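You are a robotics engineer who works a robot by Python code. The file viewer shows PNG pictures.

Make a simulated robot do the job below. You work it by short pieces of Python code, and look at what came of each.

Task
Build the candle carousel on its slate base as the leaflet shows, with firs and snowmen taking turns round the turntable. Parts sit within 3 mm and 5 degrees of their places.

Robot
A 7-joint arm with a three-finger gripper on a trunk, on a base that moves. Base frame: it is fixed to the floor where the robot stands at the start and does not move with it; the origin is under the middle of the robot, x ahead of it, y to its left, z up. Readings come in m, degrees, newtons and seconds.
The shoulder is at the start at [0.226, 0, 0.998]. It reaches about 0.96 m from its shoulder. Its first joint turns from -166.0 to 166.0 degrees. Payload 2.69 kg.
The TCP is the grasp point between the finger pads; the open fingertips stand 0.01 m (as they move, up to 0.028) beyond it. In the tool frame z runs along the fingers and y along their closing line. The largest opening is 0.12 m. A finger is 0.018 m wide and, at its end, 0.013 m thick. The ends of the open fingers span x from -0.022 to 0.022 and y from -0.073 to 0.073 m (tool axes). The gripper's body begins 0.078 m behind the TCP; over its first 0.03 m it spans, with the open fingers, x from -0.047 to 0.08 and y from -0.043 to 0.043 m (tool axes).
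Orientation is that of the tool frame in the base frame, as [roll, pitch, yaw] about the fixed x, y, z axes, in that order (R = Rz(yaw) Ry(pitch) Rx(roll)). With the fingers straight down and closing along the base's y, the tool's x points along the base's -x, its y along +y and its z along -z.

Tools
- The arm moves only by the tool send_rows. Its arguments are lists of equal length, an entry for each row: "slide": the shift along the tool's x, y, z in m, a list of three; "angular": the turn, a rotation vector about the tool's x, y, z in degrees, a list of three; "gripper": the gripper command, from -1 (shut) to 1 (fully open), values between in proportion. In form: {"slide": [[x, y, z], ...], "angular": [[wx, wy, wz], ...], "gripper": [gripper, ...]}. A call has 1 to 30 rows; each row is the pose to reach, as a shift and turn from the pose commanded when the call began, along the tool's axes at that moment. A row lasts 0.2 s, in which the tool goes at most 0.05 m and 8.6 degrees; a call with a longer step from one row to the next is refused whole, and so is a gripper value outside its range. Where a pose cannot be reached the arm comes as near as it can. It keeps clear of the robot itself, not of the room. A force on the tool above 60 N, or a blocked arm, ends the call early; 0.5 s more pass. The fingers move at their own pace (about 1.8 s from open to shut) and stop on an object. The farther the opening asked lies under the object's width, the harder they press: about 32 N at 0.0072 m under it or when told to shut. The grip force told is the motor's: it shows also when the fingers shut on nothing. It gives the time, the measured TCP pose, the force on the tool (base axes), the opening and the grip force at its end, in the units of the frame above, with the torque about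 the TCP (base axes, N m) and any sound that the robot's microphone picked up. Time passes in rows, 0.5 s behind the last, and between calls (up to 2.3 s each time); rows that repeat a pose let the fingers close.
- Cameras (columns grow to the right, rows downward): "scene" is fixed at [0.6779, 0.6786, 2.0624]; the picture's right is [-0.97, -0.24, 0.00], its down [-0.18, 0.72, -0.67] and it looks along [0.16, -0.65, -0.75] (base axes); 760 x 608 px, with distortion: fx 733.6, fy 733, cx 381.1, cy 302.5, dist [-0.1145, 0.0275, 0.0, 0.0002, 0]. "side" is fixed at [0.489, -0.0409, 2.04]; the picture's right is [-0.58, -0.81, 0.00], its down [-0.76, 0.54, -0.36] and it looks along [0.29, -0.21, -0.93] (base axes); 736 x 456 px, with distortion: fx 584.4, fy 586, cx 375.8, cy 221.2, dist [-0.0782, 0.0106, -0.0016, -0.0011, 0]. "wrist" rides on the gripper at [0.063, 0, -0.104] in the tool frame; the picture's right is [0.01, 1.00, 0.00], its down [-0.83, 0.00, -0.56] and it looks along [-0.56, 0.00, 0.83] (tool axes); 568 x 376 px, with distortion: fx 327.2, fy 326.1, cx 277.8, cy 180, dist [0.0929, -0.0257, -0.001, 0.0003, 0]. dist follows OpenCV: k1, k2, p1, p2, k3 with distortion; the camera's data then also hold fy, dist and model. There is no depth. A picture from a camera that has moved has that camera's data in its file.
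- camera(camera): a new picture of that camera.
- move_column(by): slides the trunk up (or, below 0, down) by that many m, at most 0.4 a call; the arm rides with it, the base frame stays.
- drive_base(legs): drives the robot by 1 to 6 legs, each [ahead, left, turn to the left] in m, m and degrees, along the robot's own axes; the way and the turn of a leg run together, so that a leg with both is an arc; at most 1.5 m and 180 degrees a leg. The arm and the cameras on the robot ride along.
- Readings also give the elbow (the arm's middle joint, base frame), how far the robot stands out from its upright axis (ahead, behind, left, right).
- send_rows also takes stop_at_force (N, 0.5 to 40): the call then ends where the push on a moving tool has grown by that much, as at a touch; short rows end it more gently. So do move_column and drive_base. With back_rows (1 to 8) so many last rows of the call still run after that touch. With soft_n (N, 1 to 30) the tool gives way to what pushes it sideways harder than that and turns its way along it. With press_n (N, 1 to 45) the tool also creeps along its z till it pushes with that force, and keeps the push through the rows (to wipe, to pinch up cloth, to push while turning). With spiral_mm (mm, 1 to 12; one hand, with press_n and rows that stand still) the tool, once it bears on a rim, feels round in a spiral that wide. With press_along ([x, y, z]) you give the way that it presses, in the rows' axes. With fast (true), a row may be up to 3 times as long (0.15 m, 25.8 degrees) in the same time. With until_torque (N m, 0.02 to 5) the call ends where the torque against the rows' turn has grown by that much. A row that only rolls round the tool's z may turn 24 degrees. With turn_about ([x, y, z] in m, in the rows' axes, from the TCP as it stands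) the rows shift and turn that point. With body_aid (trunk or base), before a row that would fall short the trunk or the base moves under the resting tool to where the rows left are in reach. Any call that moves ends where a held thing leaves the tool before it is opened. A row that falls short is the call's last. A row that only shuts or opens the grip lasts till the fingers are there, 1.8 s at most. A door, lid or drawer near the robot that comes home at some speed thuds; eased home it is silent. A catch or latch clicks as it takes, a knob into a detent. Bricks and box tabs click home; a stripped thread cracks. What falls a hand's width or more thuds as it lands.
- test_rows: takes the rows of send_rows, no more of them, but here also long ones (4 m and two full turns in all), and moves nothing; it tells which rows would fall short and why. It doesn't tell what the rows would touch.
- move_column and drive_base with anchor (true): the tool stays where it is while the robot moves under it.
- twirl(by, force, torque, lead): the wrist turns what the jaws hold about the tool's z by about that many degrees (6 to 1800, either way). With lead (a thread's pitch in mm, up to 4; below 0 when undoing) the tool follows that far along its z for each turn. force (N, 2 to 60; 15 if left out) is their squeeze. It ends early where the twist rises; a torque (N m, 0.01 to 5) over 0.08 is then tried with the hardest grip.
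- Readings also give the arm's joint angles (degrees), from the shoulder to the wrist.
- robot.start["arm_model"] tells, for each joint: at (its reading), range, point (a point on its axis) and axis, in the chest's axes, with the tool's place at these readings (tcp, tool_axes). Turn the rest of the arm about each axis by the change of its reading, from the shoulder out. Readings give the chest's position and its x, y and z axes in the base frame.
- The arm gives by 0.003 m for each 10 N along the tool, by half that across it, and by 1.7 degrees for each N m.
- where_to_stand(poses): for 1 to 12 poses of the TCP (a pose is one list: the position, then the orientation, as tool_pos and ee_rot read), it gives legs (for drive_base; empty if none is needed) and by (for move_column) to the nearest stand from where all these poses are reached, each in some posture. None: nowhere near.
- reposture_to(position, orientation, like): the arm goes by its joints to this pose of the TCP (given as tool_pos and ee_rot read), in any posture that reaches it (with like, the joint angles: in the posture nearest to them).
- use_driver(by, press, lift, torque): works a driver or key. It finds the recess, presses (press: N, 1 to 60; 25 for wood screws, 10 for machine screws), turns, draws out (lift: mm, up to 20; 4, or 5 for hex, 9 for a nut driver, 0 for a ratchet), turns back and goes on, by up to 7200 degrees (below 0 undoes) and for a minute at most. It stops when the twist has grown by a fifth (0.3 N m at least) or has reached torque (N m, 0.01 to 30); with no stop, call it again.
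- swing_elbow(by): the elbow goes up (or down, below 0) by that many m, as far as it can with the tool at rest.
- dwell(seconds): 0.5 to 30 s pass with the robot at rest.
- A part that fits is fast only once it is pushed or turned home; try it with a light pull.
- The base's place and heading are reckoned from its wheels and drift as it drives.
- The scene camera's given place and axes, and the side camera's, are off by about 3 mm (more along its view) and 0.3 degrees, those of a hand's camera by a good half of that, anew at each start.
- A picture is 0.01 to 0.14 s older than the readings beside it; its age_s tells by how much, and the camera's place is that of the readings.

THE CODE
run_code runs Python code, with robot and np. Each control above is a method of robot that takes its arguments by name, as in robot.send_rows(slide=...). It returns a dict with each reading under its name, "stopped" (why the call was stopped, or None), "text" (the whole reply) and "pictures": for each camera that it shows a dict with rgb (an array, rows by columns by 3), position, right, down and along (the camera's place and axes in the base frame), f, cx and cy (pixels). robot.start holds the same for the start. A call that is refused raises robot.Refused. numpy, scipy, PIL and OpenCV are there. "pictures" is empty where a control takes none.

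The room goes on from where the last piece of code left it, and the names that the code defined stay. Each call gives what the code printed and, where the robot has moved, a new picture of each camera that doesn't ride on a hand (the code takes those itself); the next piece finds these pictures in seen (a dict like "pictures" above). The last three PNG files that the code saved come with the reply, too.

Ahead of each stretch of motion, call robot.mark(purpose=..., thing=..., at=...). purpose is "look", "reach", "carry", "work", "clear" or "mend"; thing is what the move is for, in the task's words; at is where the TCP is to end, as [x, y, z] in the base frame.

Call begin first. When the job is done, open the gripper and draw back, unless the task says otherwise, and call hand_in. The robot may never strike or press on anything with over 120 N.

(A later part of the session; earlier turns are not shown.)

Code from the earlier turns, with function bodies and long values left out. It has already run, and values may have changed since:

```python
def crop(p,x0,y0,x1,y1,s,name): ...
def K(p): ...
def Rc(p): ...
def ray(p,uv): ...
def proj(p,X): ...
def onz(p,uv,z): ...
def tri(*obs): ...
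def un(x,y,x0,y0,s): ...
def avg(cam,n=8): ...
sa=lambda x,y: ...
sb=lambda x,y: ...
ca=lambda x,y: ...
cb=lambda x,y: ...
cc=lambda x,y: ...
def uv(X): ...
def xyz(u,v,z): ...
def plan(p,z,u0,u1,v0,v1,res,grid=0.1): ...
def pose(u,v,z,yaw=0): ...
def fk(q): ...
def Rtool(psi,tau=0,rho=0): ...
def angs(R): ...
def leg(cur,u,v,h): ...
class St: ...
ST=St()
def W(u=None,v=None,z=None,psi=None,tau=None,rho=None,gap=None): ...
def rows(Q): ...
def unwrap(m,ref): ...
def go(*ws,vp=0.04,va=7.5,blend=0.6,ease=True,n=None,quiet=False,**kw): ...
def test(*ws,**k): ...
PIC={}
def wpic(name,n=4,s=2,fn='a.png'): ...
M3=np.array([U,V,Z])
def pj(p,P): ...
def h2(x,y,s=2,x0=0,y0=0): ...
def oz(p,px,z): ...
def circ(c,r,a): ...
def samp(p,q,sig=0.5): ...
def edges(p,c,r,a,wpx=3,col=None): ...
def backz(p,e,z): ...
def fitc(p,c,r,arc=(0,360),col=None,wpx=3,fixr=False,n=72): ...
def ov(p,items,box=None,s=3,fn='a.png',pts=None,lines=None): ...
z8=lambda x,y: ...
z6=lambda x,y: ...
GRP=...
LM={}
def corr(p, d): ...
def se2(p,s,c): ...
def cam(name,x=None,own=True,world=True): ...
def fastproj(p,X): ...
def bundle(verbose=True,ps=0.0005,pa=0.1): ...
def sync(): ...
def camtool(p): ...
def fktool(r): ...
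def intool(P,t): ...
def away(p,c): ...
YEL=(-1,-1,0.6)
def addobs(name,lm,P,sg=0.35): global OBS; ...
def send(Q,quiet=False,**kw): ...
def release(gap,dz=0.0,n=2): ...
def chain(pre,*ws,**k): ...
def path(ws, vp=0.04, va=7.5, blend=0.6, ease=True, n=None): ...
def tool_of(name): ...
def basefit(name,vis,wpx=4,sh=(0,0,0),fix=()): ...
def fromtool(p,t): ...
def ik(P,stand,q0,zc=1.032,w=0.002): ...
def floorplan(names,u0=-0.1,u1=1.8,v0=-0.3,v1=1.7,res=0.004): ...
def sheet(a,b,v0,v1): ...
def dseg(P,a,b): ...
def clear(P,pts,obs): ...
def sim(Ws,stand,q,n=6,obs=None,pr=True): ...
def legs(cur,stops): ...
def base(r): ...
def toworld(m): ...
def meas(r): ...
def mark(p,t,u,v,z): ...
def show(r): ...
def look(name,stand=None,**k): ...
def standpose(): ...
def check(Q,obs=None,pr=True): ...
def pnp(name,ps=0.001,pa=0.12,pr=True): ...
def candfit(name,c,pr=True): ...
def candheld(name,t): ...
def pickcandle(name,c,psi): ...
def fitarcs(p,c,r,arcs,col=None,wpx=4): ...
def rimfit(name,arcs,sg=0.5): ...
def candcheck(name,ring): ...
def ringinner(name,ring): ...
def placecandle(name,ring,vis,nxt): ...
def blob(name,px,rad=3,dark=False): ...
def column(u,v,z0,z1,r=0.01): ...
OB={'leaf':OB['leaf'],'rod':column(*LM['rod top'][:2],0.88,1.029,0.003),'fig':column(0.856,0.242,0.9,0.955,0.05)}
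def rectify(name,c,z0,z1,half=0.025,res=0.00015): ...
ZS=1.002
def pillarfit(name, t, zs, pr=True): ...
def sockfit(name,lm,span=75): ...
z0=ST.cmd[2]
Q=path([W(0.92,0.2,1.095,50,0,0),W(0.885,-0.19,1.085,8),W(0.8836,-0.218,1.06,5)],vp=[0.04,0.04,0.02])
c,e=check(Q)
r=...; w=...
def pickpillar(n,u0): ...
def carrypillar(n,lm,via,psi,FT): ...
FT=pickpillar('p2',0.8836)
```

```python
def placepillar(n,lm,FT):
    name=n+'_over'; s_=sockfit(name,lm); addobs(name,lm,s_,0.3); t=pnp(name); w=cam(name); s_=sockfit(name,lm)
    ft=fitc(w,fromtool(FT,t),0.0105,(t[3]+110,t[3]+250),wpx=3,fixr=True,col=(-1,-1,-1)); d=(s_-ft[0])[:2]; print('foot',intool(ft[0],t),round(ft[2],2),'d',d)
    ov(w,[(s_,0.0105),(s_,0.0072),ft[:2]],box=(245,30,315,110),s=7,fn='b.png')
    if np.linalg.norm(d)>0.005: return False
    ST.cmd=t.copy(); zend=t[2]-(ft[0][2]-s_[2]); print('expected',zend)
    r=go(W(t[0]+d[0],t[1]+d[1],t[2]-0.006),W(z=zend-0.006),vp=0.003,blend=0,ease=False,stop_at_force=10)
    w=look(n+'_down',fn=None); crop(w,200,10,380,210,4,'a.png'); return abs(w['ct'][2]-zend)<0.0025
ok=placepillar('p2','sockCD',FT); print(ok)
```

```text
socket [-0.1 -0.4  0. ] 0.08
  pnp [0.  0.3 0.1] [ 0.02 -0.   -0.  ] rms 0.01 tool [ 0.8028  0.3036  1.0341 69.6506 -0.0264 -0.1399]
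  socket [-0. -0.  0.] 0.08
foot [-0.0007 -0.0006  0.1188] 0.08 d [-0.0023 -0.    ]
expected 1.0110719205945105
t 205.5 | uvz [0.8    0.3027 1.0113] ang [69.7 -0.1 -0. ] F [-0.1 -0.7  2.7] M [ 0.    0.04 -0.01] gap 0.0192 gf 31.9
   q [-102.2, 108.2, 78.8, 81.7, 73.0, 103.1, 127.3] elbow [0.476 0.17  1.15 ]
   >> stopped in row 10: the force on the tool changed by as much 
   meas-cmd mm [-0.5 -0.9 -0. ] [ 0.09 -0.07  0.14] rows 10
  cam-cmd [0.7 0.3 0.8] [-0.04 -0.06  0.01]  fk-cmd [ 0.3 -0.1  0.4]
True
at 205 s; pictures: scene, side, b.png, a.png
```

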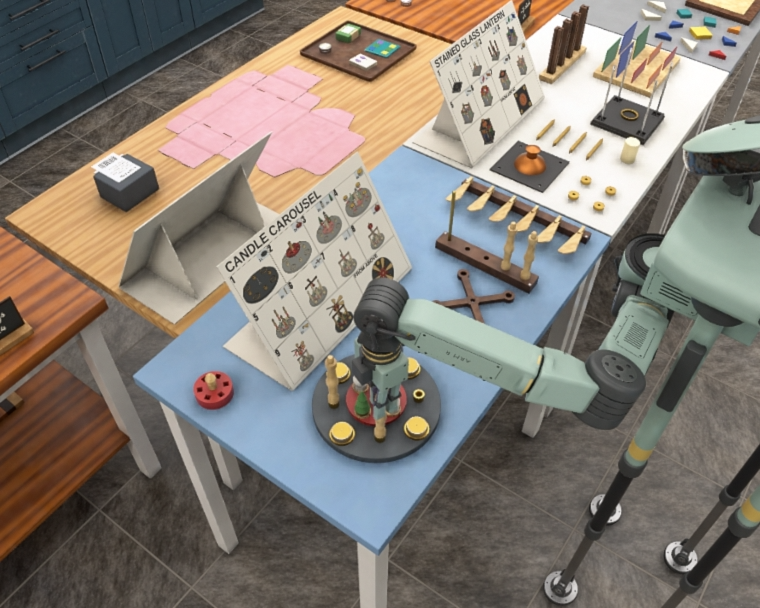

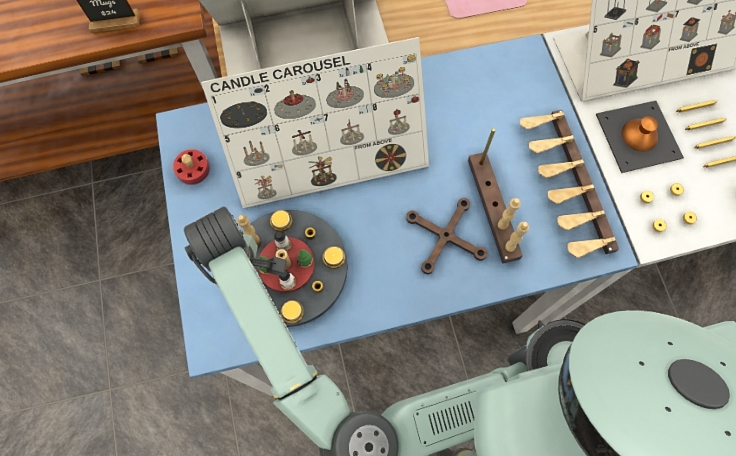

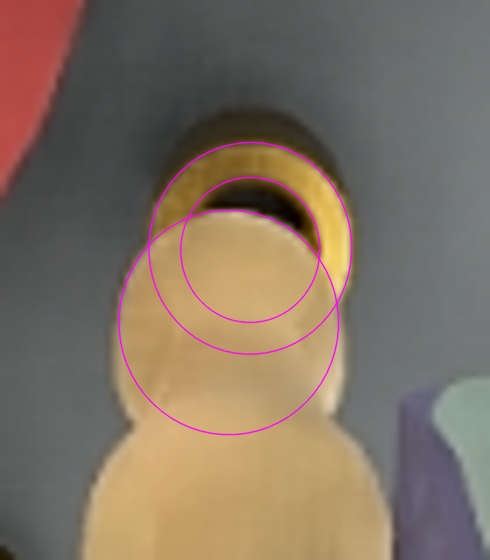

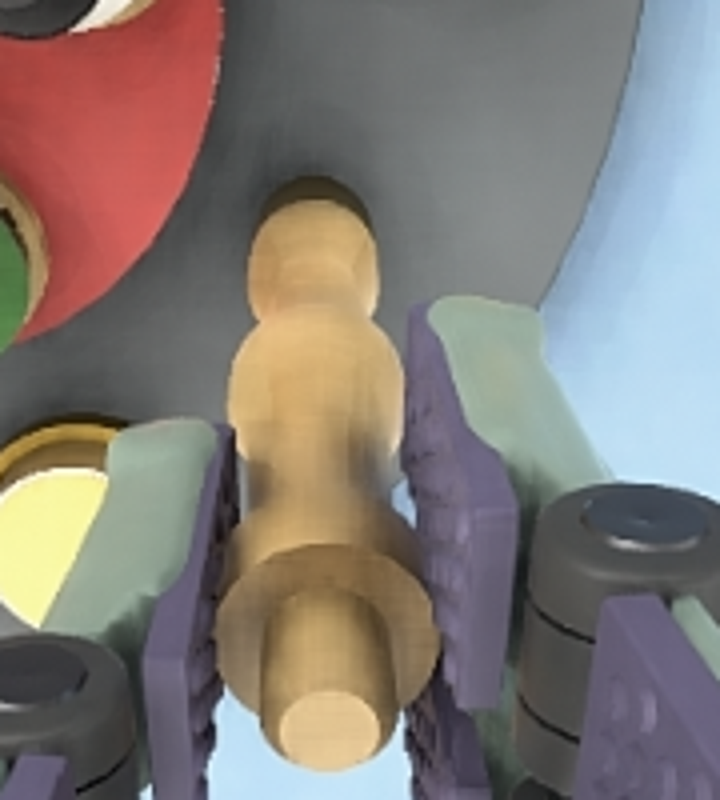

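```python
def nextpillar(prev,lm,n,u0):
    mark('clear','pillar',*LM[lm][:2],1.08)
    send(chain(release(0.044,0,2),W(z=1.078),vp=0.022),quiet=True)
    look(prev+'_after',fn='c.png'); OB[lm]=column(*LM[lm][:2],0.89,1.027)
    Q=path([W(ST.cmd[0]+0.01,ST.cmd[1]-0.09,1.092,ST.cmd[3]-10,0,0),W(u0+0.002,-0.19,1.085,8),W(u0,-0.218,1.06,5)],vp=[0.04,0.04,0.02]); c,e=check(Q)
    if c>0.015 and e<0.001:
        mark('reach','pillar',u0,-0.218,1.002); r=send(Q); look(n+'_pre',fn=None); return True
if nextpillar('p2','sockCD','p3',0.833):
    FT=pickpillar('p3',0.833)
    if FT is not None: carrypillar('p3','sockAB',[W(0.86,-0.1,1.065,18,0,0),W(0.912,0.14,1.065,55)],60,FT)
```

```text
cam-cmd [ 0.  -0.3 -1.2] [-0.06 -0.04  0.08]  fk-cmd [ 0.1 -0.8 -1.9]
check: rows 16 clear (np.float64(0.103), 'hand', 'p3') at [ 0.833 -0.218  1.06   5.   ] err 0.0000 q end [-69. 124.  60. 122.  46.  93. 112.] margin [62.  0. 74. 25. 94.  5. 43.] elbow end [0.649 0.09  1.251] zmin 1.182
t 211.4 | uvz [ 0.8341 -0.2182  1.0605] ang [ 5.2 -0.1  0.3] F [-0.1  0.3  0.6] M [ 0.01  0.03 -0.02] gap 0.0434 gf 0.0
   q [-62.0, 114.5, 57.7, 121.4, 51.7, 101.6, 104.5] elbow [0.691 0.1   1.202]
   meas-cmd mm [ 1.1 -0.2  0.5] [ 0.24 -0.1   0.3 ] rows 16
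  cam-cmd [ 1.6 -0.8 -0.9] [ 0.11 -0.11  0.22]  fk-cmd [ 0.6 -2.3 -1. ]
collar (array([ 0.8326, -0.2184,  1.002 ]), np.float64(0.010500274819407662), 0.10561123940379824) foot (array([ 0.8326, -0.2185,  0.8825]), 0.0105, 0.08929738633514042)
  cam-cmd [-1.4  0.8 -0.3] [ 0.07  0.17 -0.32]  fk-cmd [-2.8 -0.1 -1. ]
  collar [ 0.8327 -0.2185  1.002 ] 0.05 [-0.0015 -0.0007 -0.0008] foot [ 0.8329 -0.2188  0.8822] 0.09 [-0.0013 -0.0003  0.119 ]
t 214.3 | uvz [ 0.831  -0.2182  1.0013] ang [ 5.1  0.2 -0.3] F [0.1 0.3 0.2] M [ 0.01  0.   -0.02] gap 0.0195 gf 32.1
   q [-62.9, 110.2, 62.9, 128.6, 57.4, 96.6, 102.5] elbow [0.695 0.111 1.173]
   >> mean force: [-0.16, 0.02, 0.17]
   meas-cmd mm [-1.6  0.6 -0.2] [ 0.14  0.2  -0.3 ] rows 1
  cam-cmd [-1.3  0.8 -0.3] [ 0.07  0.17 -0.33]  fk-cmd [-2.8 -0.1 -1. ]
  collar [ 0.8309 -0.216   1.002 ] 0.22 [ 0.0003  0.0019 -0.0009] foot [ 0.8331 -0.2187  0.8822] 0.09 [-0.0014 -0.0002  0.119 ]
check: rows 19 clear (np.float64(0.057), 'hand', 'p4') at [ 0.831 -0.218  1.007  5.072] err 0.0000 q end [-86. 105.  71.  86.  75. 110. 115.] margin [78. 12. 76. 19. 89.  3. 56.] elbow end [0.571 0.171 1.141] zmin 1.141
t 218.4 | uvz [0.9097 0.1793 1.0353] ang [59.9 -0.1  0.2] F [-0.9  0.4 -0.3] M [ 0.   -0.01  0.  ] gap 0.0195 gf 31.4
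   q [-86.7, 108.1, 73.7, 85.2, 72.6, 107.1, 116.5] elbow [0.569 0.169 1.155]
   meas-cmd mm [1.1 0.4 0.5] [-0.06 -0.1   0.2 ] rows 19
  cam-cmd [3.3 1.3 1.6] [ 0.04 -0.13  0.15]  fk-cmd [2.1 1.3 1.1]
at 218 s; pictures: scene, side, c.png, b.png, a.png
```

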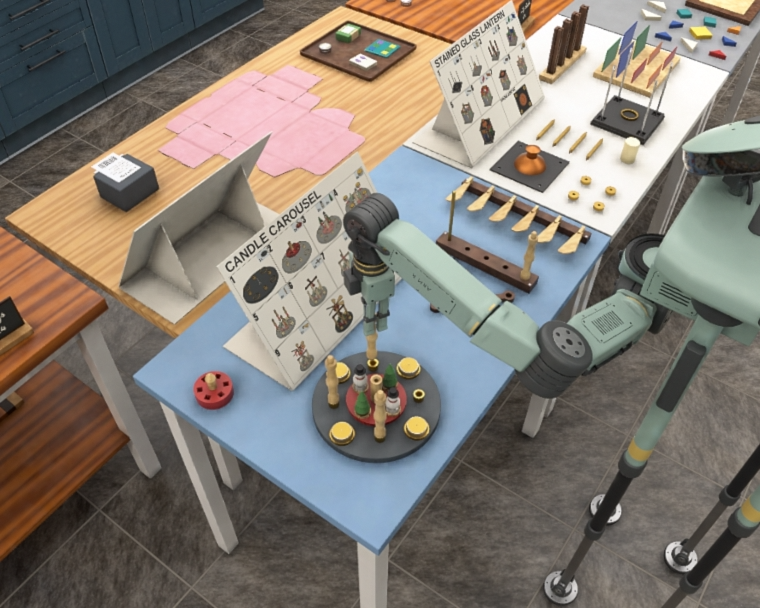

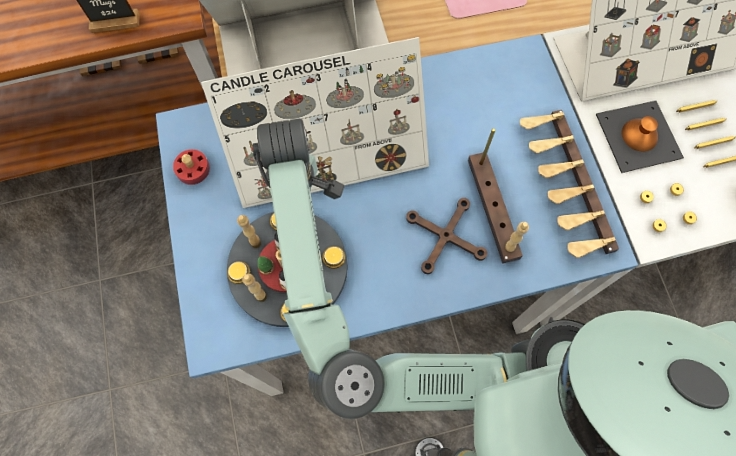

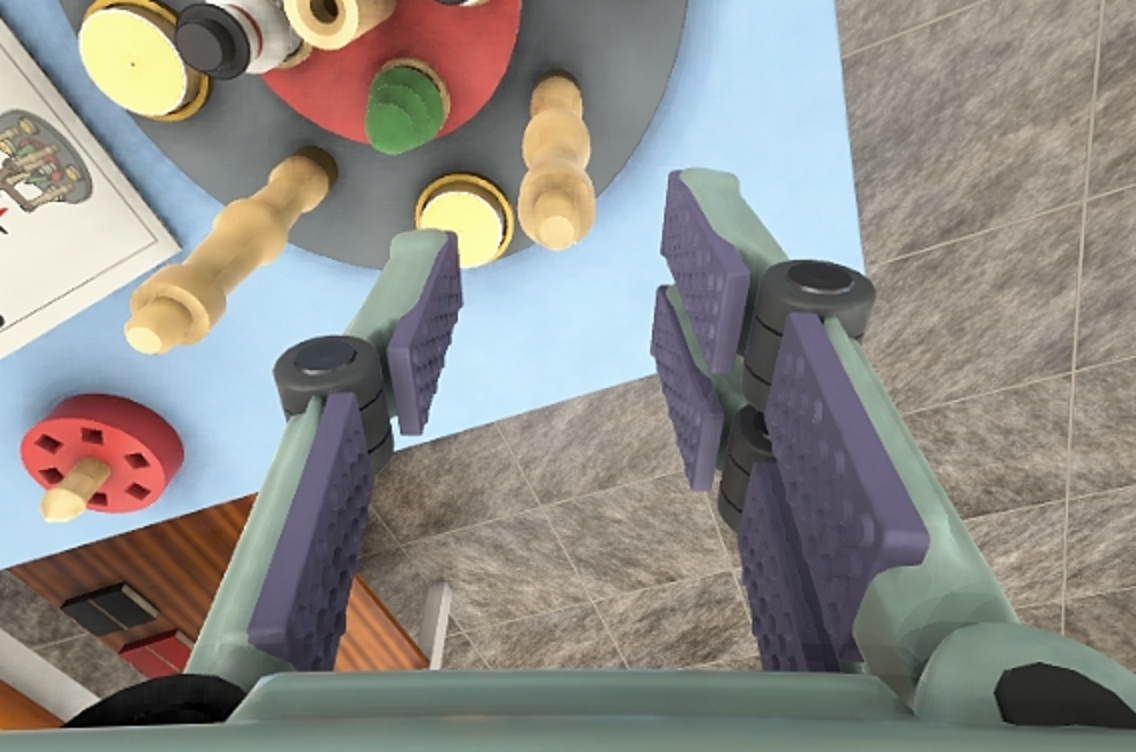

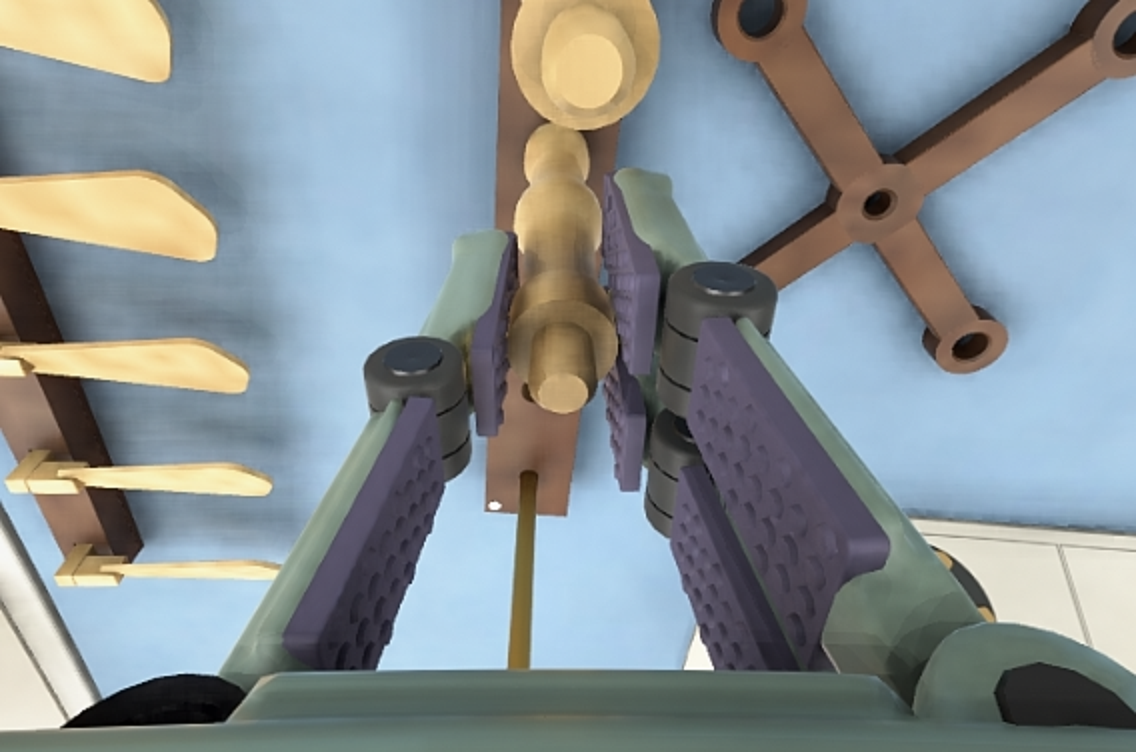

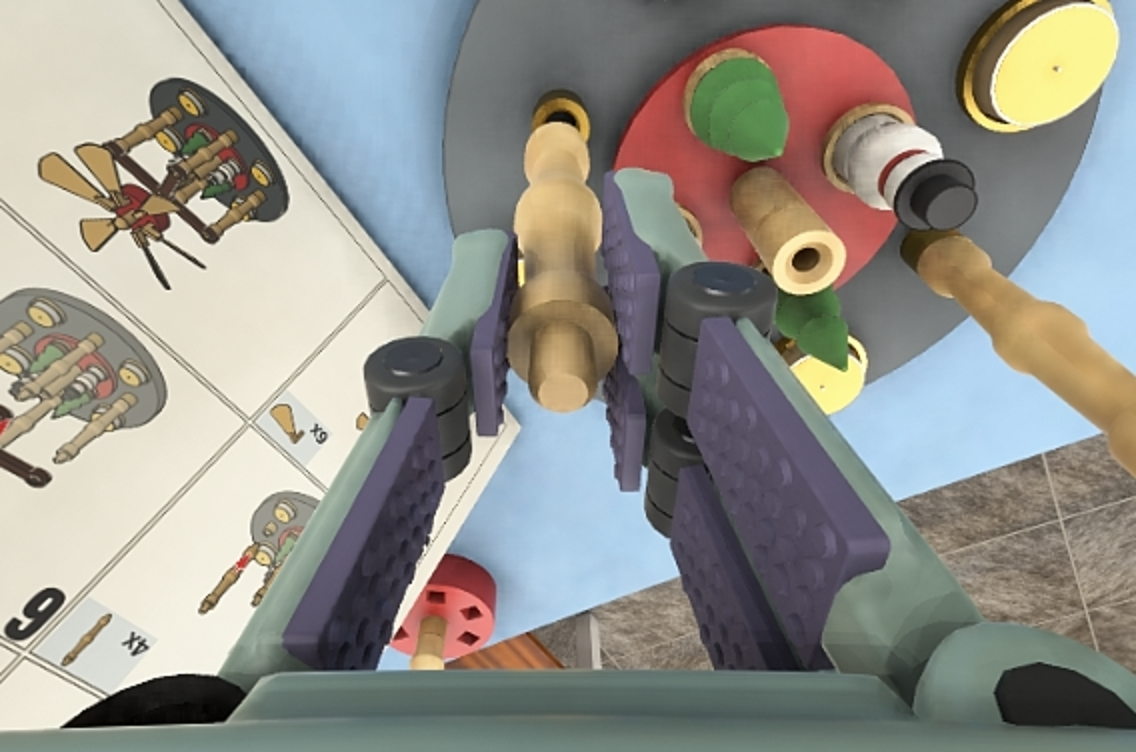

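```python
ok=placepillar('p3','sockAB',FT); print(ok)
if ok:
    crop(PIC['p3_down'],200,10,380,210,3,'d.png')
    if nextpillar('p3','sockAB','p4',0.783):
        FT=pickpillar('p4',0.783)
        if FT is not None: carrypillar('p4','sockBC',[W(0.80,-0.1,1.062,18,0,0),W(0.792,0.14,1.062,48)],52,FT)
```

```text
socket [0.5 0.4 0. ] 0.08
  pnp [ 0.2 -0.4 -0.1] [-0.03 -0.01 -0.  ] rms 0.02 tool [ 0.9114  0.1799  1.0362 60.0392 -0.1561  0.1651]
  socket [0. 0. 0.] 0.09
foot [-0.0012 -0.0002  0.119 ] 0.08 d [-0.0022 -0.0007]
expected 1.01127115743605
t 221.3 | uvz [0.9077 0.1775 1.0112] ang [59.9 -0.1  0.2] F [ 0.4 -0.7 -0.3] M [ 0.03  0.   -0.03] gap 0.0195 gf 31.2
   q [-88.0, 106.1, 74.7, 88.5, 73.7, 105.2, 115.3] elbow [0.561 0.171 1.144]
   >> stopped in row 11: the force on the tool changed by as much 
   meas-cmd mm [-1.5 -1.6  0. ] [-0.1   0.06  0.03] rows 11
  cam-cmd [-0.9 -1.1  1.6] [-0.1   0.2   0.03]  fk-cmd [-1.8 -0.9  0.4]
True
  cam-cmd [-1.5 -1.6  0.2] [-0.1   0.1  -0.11]  fk-cmd [-2.3 -1.5 -0.7]
check: rows 14 clear (np.float64(0.103), 'hand', 'p4') at [ 0.783 -0.218  1.06   5.   ] err 0.0000 q end [-70. 118.  52. 129.  44.  98. 103.] margin [79.  6. 76. 18. 94.  4. 55.] elbow end [0.648 0.11  1.223] zmin 1.178
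t 226.8 | uvz [ 0.7803 -0.2193  1.0572] ang [5.1 0.2 0.3] F [-0.8 -0.2  1.1] M [-0.01 -0.03  0.03] gap 0.0442 gf 0.0
   q [-67.0, 115.0, 51.3, 129.4, 46.0, 100.0, 99.9] elbow [0.664 0.109 1.212]
   meas-cmd mm [-2.7 -1.3 -2.8] [0.14 0.2  0.3 ] rows 14
  cam-cmd [-2.6 -0.8 -1. ] [-0.06 -0.    0.32]  fk-cmd [-4.2 -2.1 -1.9]
collar (array([ 0.7837, -0.2188,  1.002 ]), np.float64(0.01066208734438912), 0.06632107454463895) foot (array([ 0.7835, -0.2192,  0.8825]), 0.0105, 0.09404868163367247)
  cam-cmd [1.2 0.7 1.1] [ 0.07  0.3  -0.1 ]  fk-cmd [-1.4 -1.   0.6]
  collar [ 0.7845 -0.2178  1.002 ] 0.05 [0.0002 0.0009 0.0006] foot [ 0.7841 -0.2179  0.8822] 0.08 [0.0013 0.001  0.1204]
t 229.6 | uvz [ 0.7838 -0.2202  1.0013] ang [ 4.9  0.3 -0.2] F [-0.8 -0.2  0. ] M [-0.01 -0.01  0.03] gap 0.0196 gf 31.9
   q [-66.9, 111.2, 57.7, 135.7, 52.6, 94.9, 98.4] elbow [0.676 0.118 1.186]
   >> mean force: [0.02, 0.06, 0.15]
   meas-cmd mm [ 0.2 -1.  -0.2] [-0.06  0.3  -0.2 ] rows 1
  cam-cmd [1.1 0.7 1.2] [ 0.07  0.32 -0.13]  fk-cmd [-1.4 -0.7  0.6]
  collar [ 0.7857 -0.2186  1.002 ] 0.12 [-0.001  -0.0001  0.0006] foot [ 0.784  -0.2176  0.8822] 0.08 [0.0012 0.0013 0.1204]
check: rows 19 clear (np.float64(0.108), 'hand', 'sockAB') at [ 0.795  0.188  1.036 52.   ] err 0.0000 q end [-103.  101.   63.  101.   73.  114.  124.] margin [61. 11. 84. 12. 91.  0. 48.] elbow end [0.468 0.178 1.118] zmin 1.118
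t 233.8 | uvz [0.7966 0.1869 1.0338] ang [51.7 -0.4  0.1] F [-0.4  0.1 -0.6] M [ 0.04  0.03 -0.03] gap 0.0196 gf 31.8
   q [-105.5, 106.9, 68.2, 101.0, 68.0, 107.4, 126.2] elbow [0.457 0.169 1.151]
   meas-cmd mm [ 1.1 -1.2 -2.4] [-0.26 -0.4   0.1 ] rows 19
  cam-cmd [ 0.9 -0.2 -2.1] [-0.23 -0.48  0.16]  fk-cmd [ 1.1 -2.2 -2. ]
at 234 s; pictures: scene, side, c.png, b.png, a.png
```

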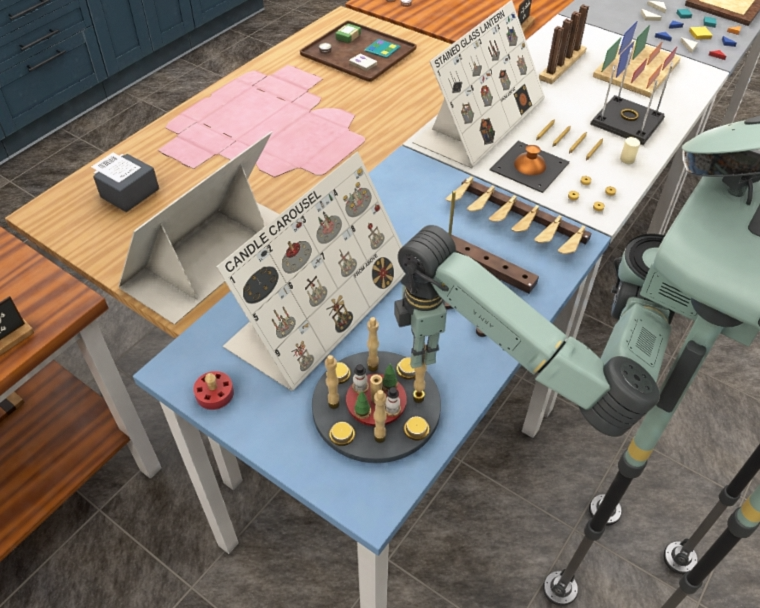

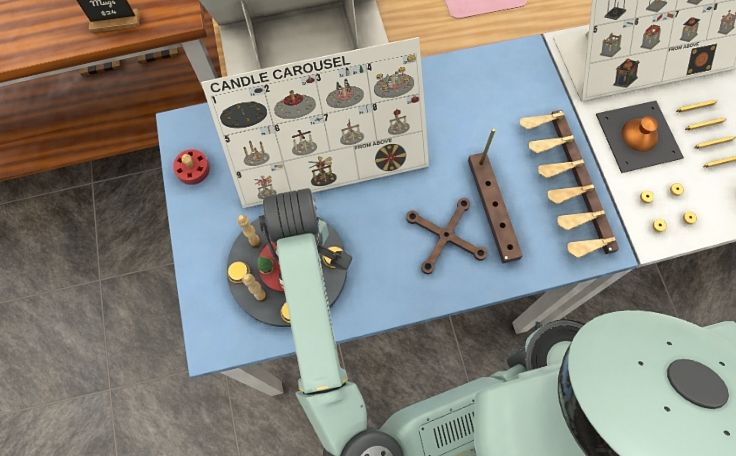

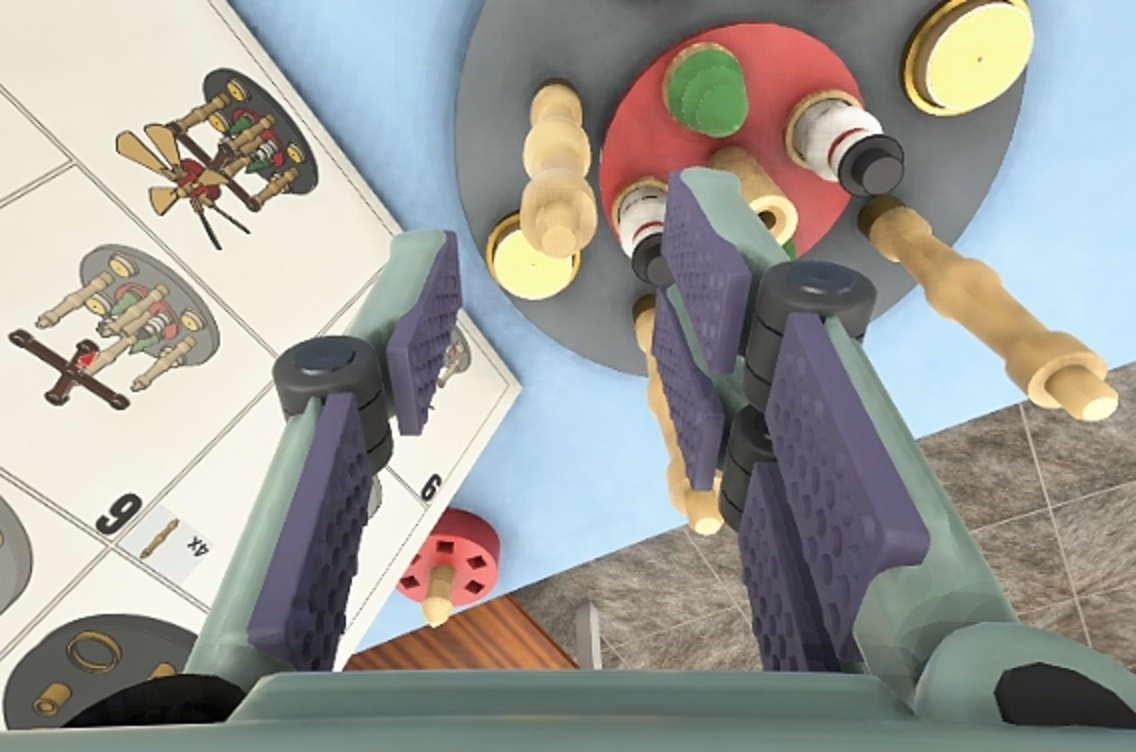

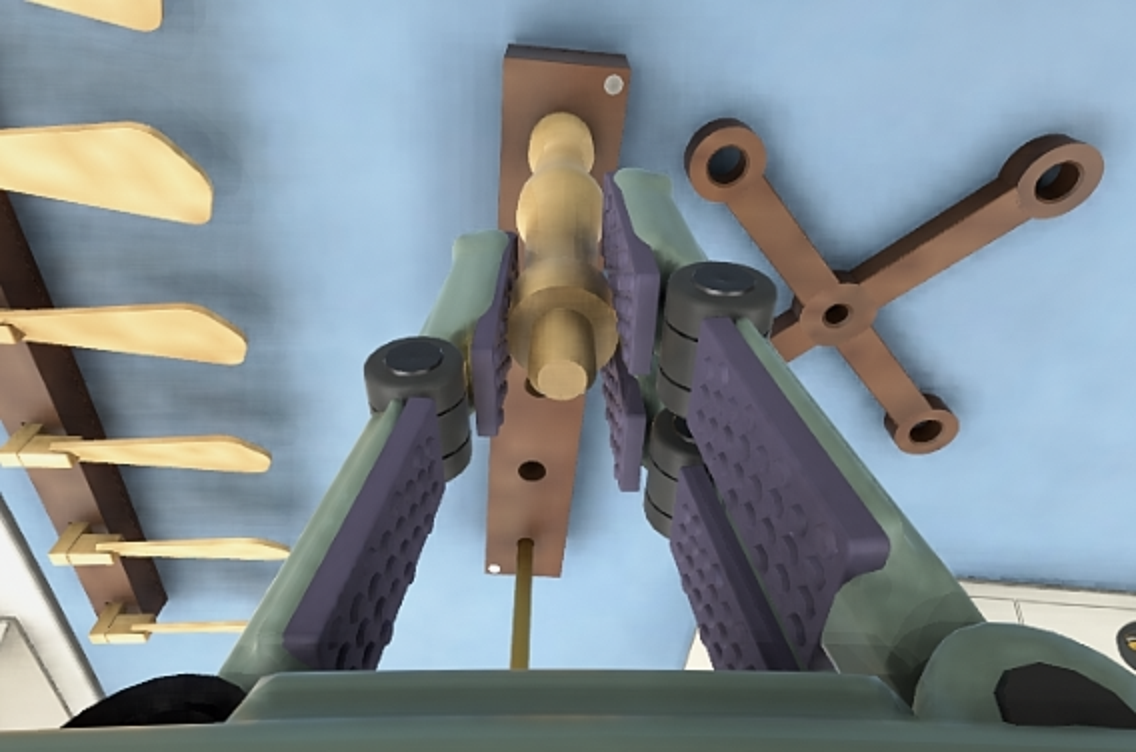

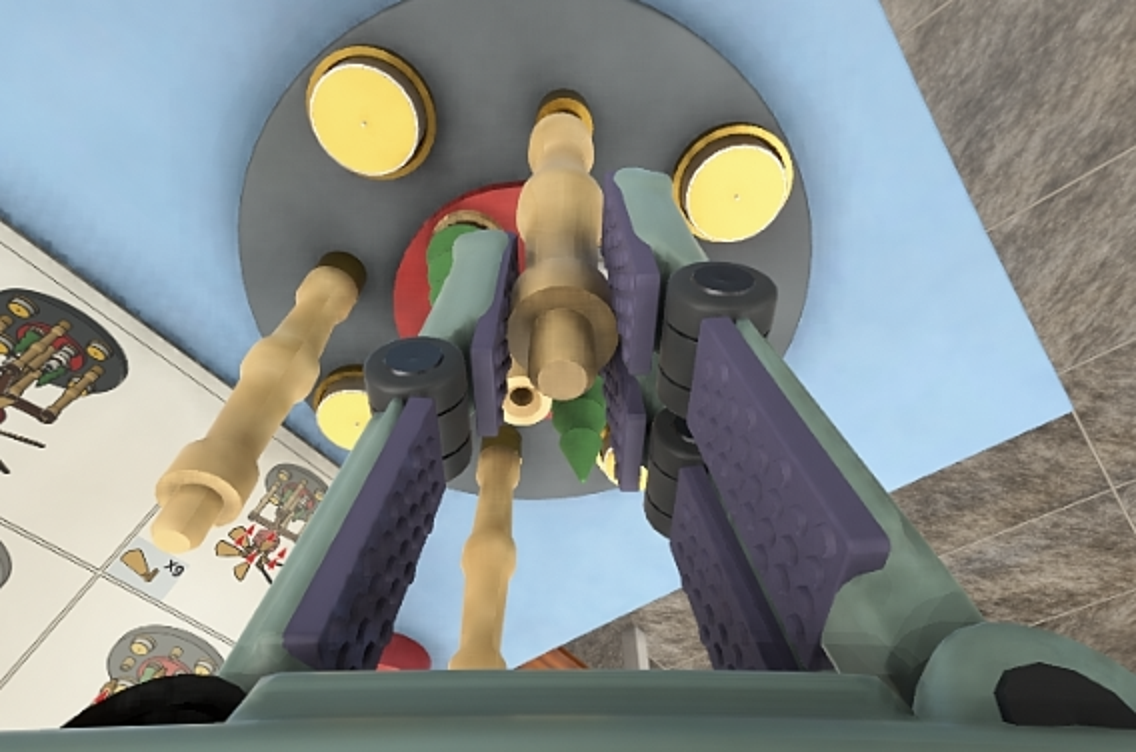

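```python
ok=placepillar('p4','sockBC',FT); print(ok)
if ok:
    mark('clear','pillar',*LM['sockBC'][:2],1.08)
    send(chain(release(0.044,0,2),W(z=1.078),vp=0.022),quiet=True)
    look('p4_after',fn='c.png'); OB['sockBC']=column(*LM['sockBC'][:2],0.89,1.027)
```

```text
socket [-0.9  0.1  0. ] 0.08
  pnp [-0.6  0.4  0.1] [0.02 0.03 0.01] rms 0.03 tool [ 0.7971  0.1878  1.0342 51.7592 -0.4554  0.1274]
  socket [-0. -0.  0.] 0.08
foot [0.0012 0.0011 0.1204] 0.08 d [-0.0011  0.0009]
expected 1.0127203784609058
t 236.5 | uvz [0.7954 0.1883 1.0108] ang [51.8 -0.2  0.1] F [-0.1 -0.7  0.4] M [ 0.02 -0.06  0.01] gap 0.0196 gf 32.2
   q [-107.5, 108.5, 72.2, 103.5, 67.2, 102.3, 127.1] elbow [0.446 0.163 1.159]
   >> stopped in row 10: the force on the tool changed by as much 
   meas-cmd mm [-0.6 -0.4 -0. ] [ 0.08  0.26 -0.03] rows 10
  cam-cmd [-1.  -2.3  0.9] [ 0.08  0.16 -0.  ]  fk-cmd [-0.9 -3.1  1.1]
True
  cam-cmd [-2.  -0.6  1.4] [ 0.06  0.28 -0.04]  fk-cmd [-3.4 -1.7  0.7]
at 239 s; pictures: scene, side, b.png, a.png, c.png
```

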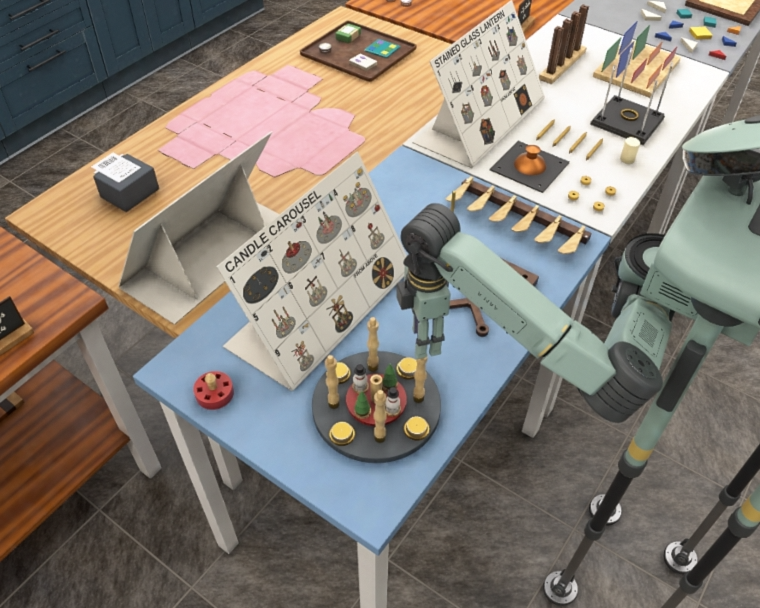

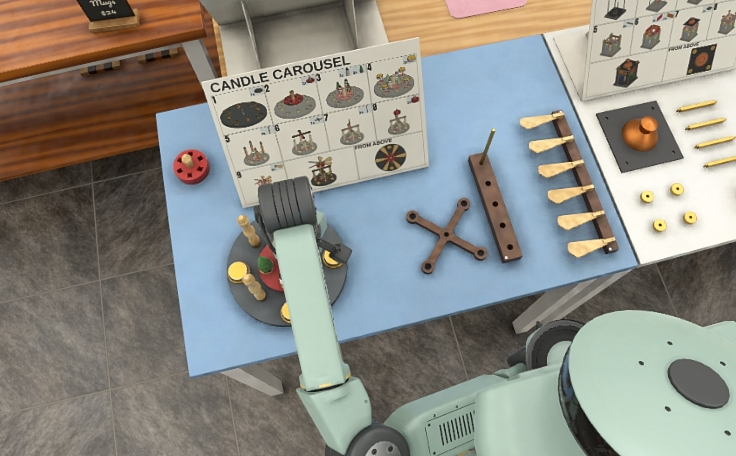

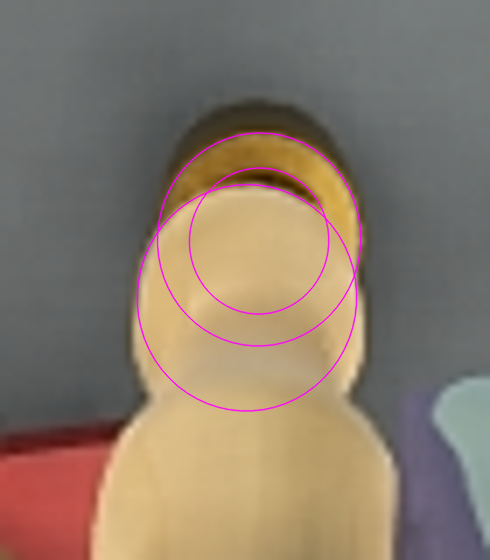

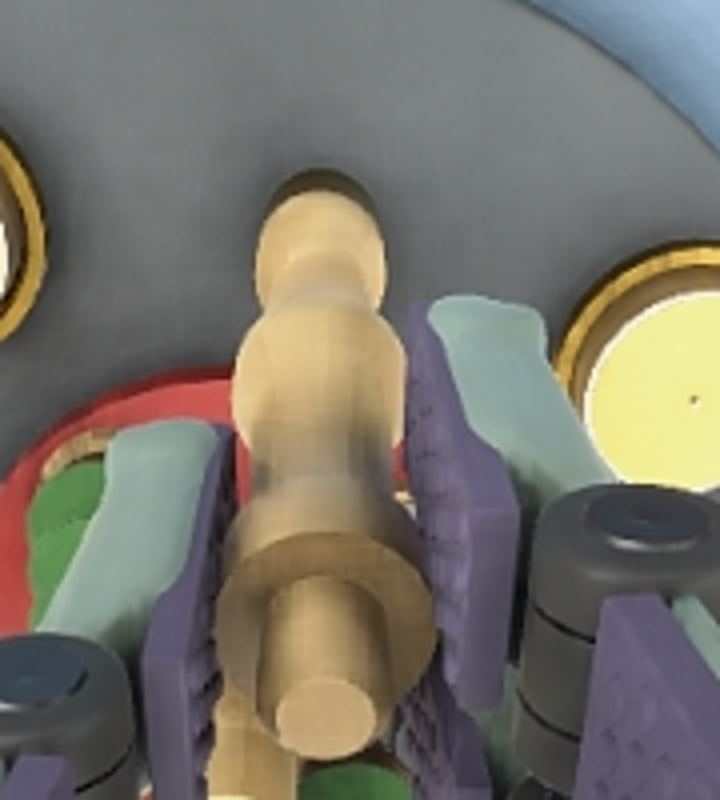

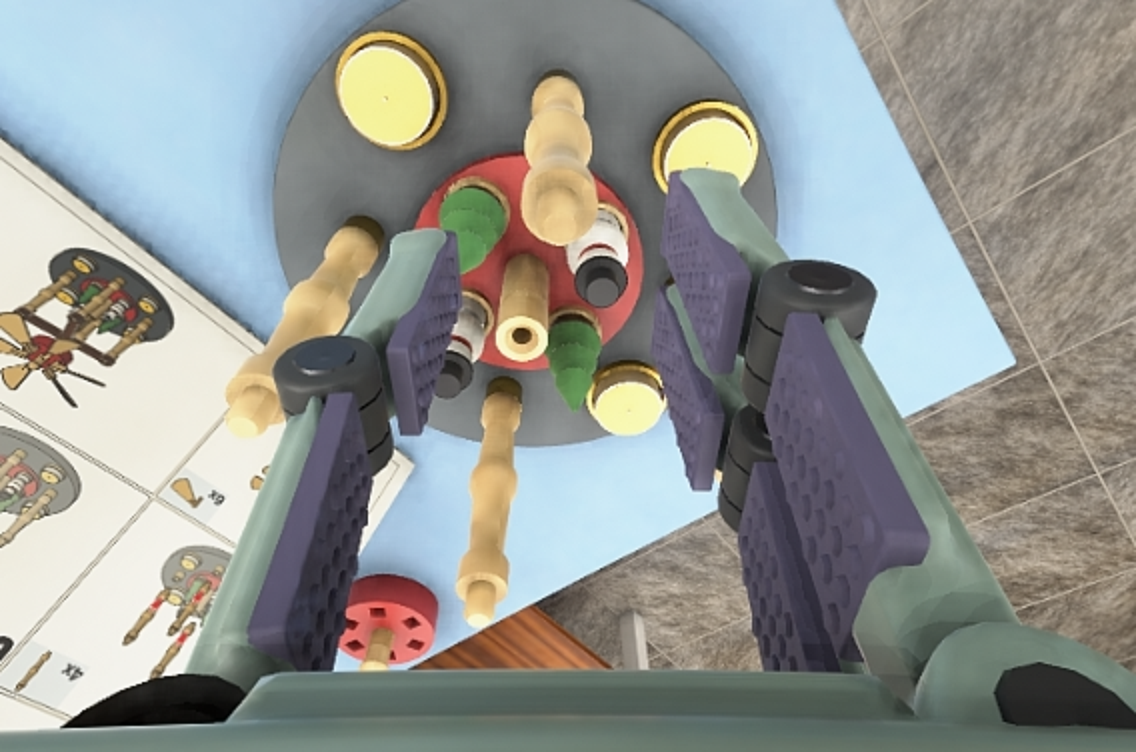

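```python
def ringobs(name,lm,arc):
    o=fitc(cam(name),LM[lm],0.0233,arc,col=YEL,wpx=3,fixr=True); print('  ',lm,((o[0]-LM[lm])*1000).round(1),round(o[2],2),end=''); addobs(name,lm,o[0],0.5)
ZP=1.0263
def pegtop(name,lm,z=ZP):
    o=fitc(cam(name),[*LM[lm][:2],z],0.0043,wpx=4,fixr=True,col=(-1,-1,-1)); return o[0],o[2]
for name,rs,ps in[('p4_after',['ringB','ringC'],['sockBC','sockAB','sockDA']),('p3_after',['ringC'],['sockAB','sockCD','sockDA']),('p2_after',['ringD'],['sockCD','sockDA'])]:
    for lm in rs: a=away(cam(name),LM[lm])+180; ringobs(name,lm,(a-80,a+80))
    print(); pnp(name)
    for lm in ps: c,e=pegtop(name,lm); print('   top',lm,((c-LM[lm])[:2]*1000).round(1),round(e,2))
ov(cam('p4_after'),[([*LM[k][:2],ZP],0.0043) for k in GRP['sock']]+[([*LM[k][:2],1.0122],0.0105) for k in GRP['sock']],box=(80,0,400,330),s=3,fn='b.png')
cc_=LM['cr c']; ang=226.3; g=cc_[:2]+0.043*np.array([np.cos(np.radians(ang)),np.sin(np.radians(ang))])
Q=path([W(0.795,0.08,1.085,50,0,0,0.045),W(0.812,-0.10,1.01,47),W(g[0],g[1],0.965,46.3),W(z=0.94)],vp=[0.04,0.04,0.03,0.018]); c,e=check(Q)
if c>0.015 and e<0.001:
    mark('reach','cross',g[0],g[1],0.888); r=send(Q); w=look('cr_pre')
```

```text
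ringB [-0.2  0.9  0. ] 0.1   ringC [-0.1  0.8  0. ] 0.1
  pnp [-0.4 -0.3 -0.3] [-0.03  0.04  0.01] rms 0.08 tool [ 0.7941  0.1874  1.0794 51.802  -0.2064  0.0545]
   top sockBC [0.4 0.1] 0.15
   top sockAB [-0.4 -0.2] 0.07
   top sockDA [-0.3 -0.2] 0.14
   ringC [-0.2  0.4  0. ] 0.1
  pnp [-0.1 -0.2  0. ] [-0.01  0.01  0.01] rms 0.03 tool [ 0.9077  0.1773  1.0781 59.9415 -0.0628  0.0421]
   top sockAB [-0.4  0.2] 0.07
   top sockCD [-0.4  0.4] 0.09
   top sockDA [-0.4  0.5] 0.12
   ringD [-1.1 -0.7  0. ] 0.11
  pnp [-0.5  0.6  0.1] [0.05 0.03 0.01] rms 0.12 tool [ 0.8012  0.3036  1.0771 69.5862 -0.0162 -0.0941]
   top sockCD [ 0. -0.] 0.08
   top sockDA [ 0.1 -0.4] 0.08
check: rows 13 clear (np.float64(0.113), 'hand', 'sockBC') at [ 0.796  0.168  1.079 51.427] err 0.0000 q end [-85. 119.  73. 136.  58.  80.  81.] margin [ 59.   4.  74.  11. 100.   5.  47.] elbow end [0.575 0.135 1.221] zmin 1.177
t 242.0 | uvz [ 0.815  -0.1318  0.942 ] ang [46.5  0.4 -0.1] F [-0.6  0.7  0.3] M [-0.   -0.02  0.02] gap 0.0449 gf 0.1
   q [-80.8, 107.7, 68.8, 136.5, 63.0, 91.0, 74.3] elbow [0.604 0.163 1.156]
   meas-cmd mm [-1.3 -0.6  2. ] [ 0.24  0.4  -0.1 ] rows 13
  cam-cmd [-1.3 -0.3  2.8] [ 0.28  0.29 -0.1 ]  fk-cmd [-1.9  0.3  2.4]
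at 242 s; pictures: scene, side, b.png, a.png
```

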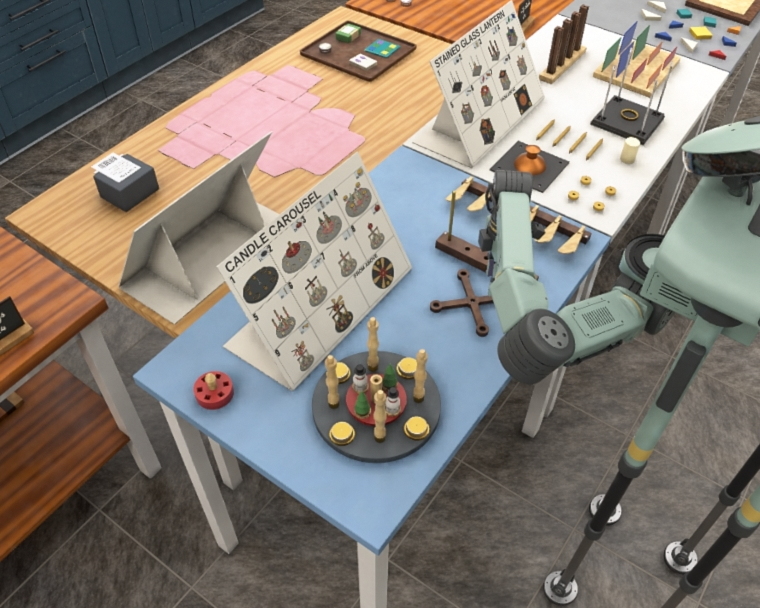

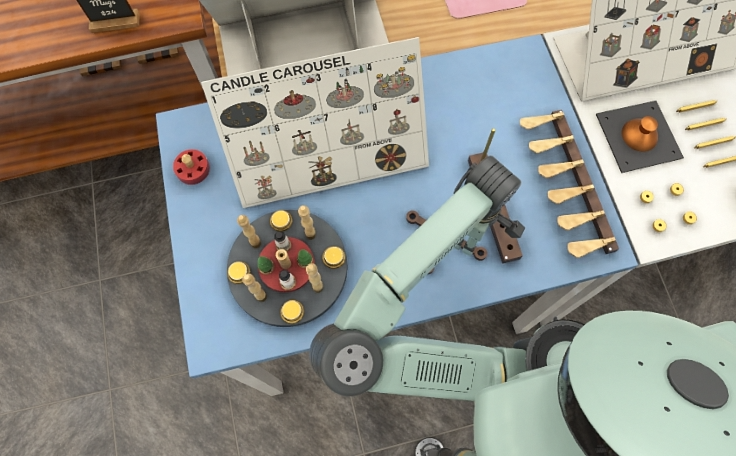

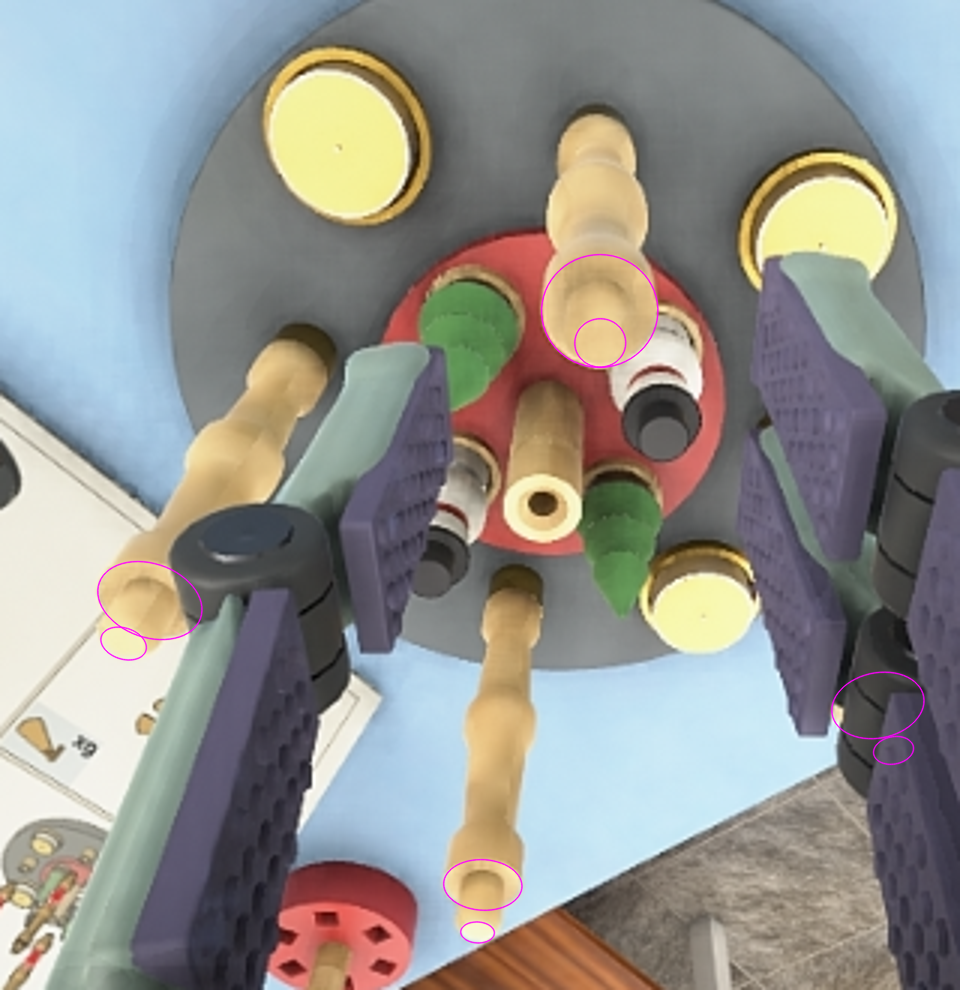

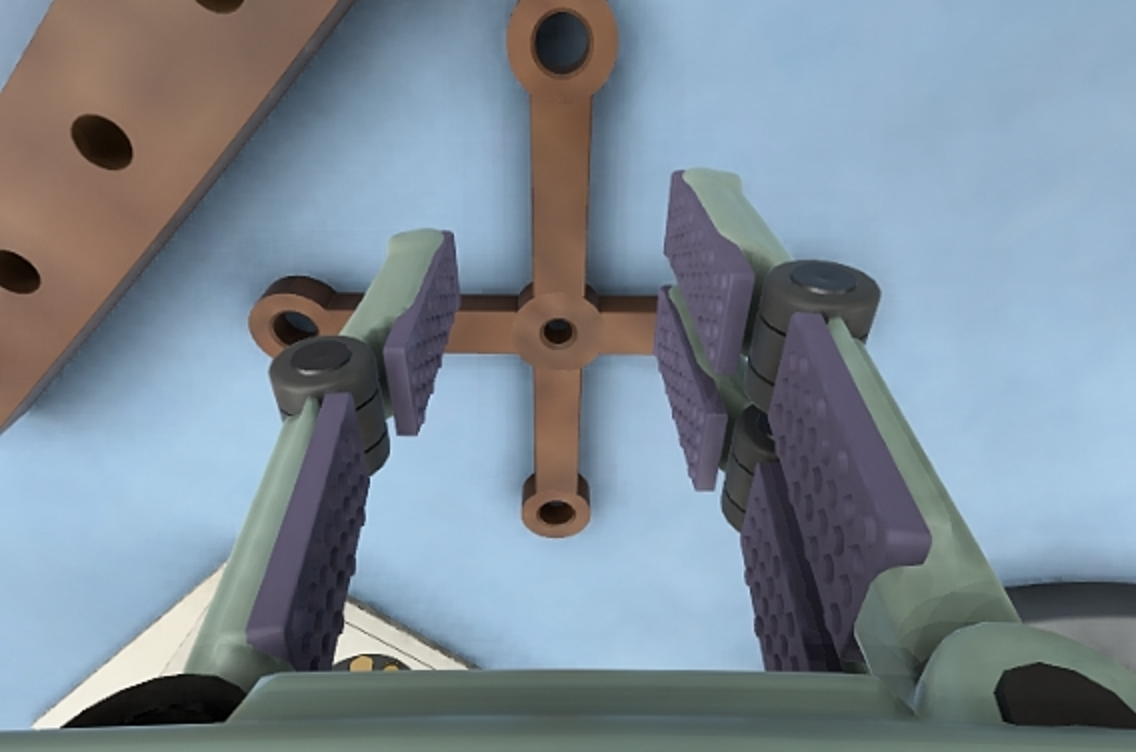

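```python
import inspect
w=cam('cr_pre')
print({k:LM[k].round(4) for k in LM if k.startswith('cr')})
print(ST.cmd.round(4),ST.gap, tool_of('cr_pre').round(4))
ov(w,[(LM[k],0.0074) for k in LM if k.startswith('cr') and k!='cr c']+[(LM['cr c'],0.006)],s=2,fn='a.png')
print(list(OB.keys()))
```

```text
{'cr c': array([ 0.846 , -0.1001,  0.8699]), 'cr1': array([ 0.9058, -0.1571,  0.8699]), 'cr2': array([ 0.7891, -0.1595,  0.8699]), 'cr3': array([ 0.7864, -0.0432,  0.8698]), 'cr4': array([ 0.9027, -0.0404,  0.8698])}
[ 0.8163 -0.1312  0.94   46.3     0.      0.    ] 0.045 [ 0.815  -0.1314  0.9428 46.5807  0.2925 -0.0955]
['leaf', 'rod', 'fig', 'DA', 'sockCD', 'sockAB', 'sockBC']
at 242 s; pictures: a.png
```

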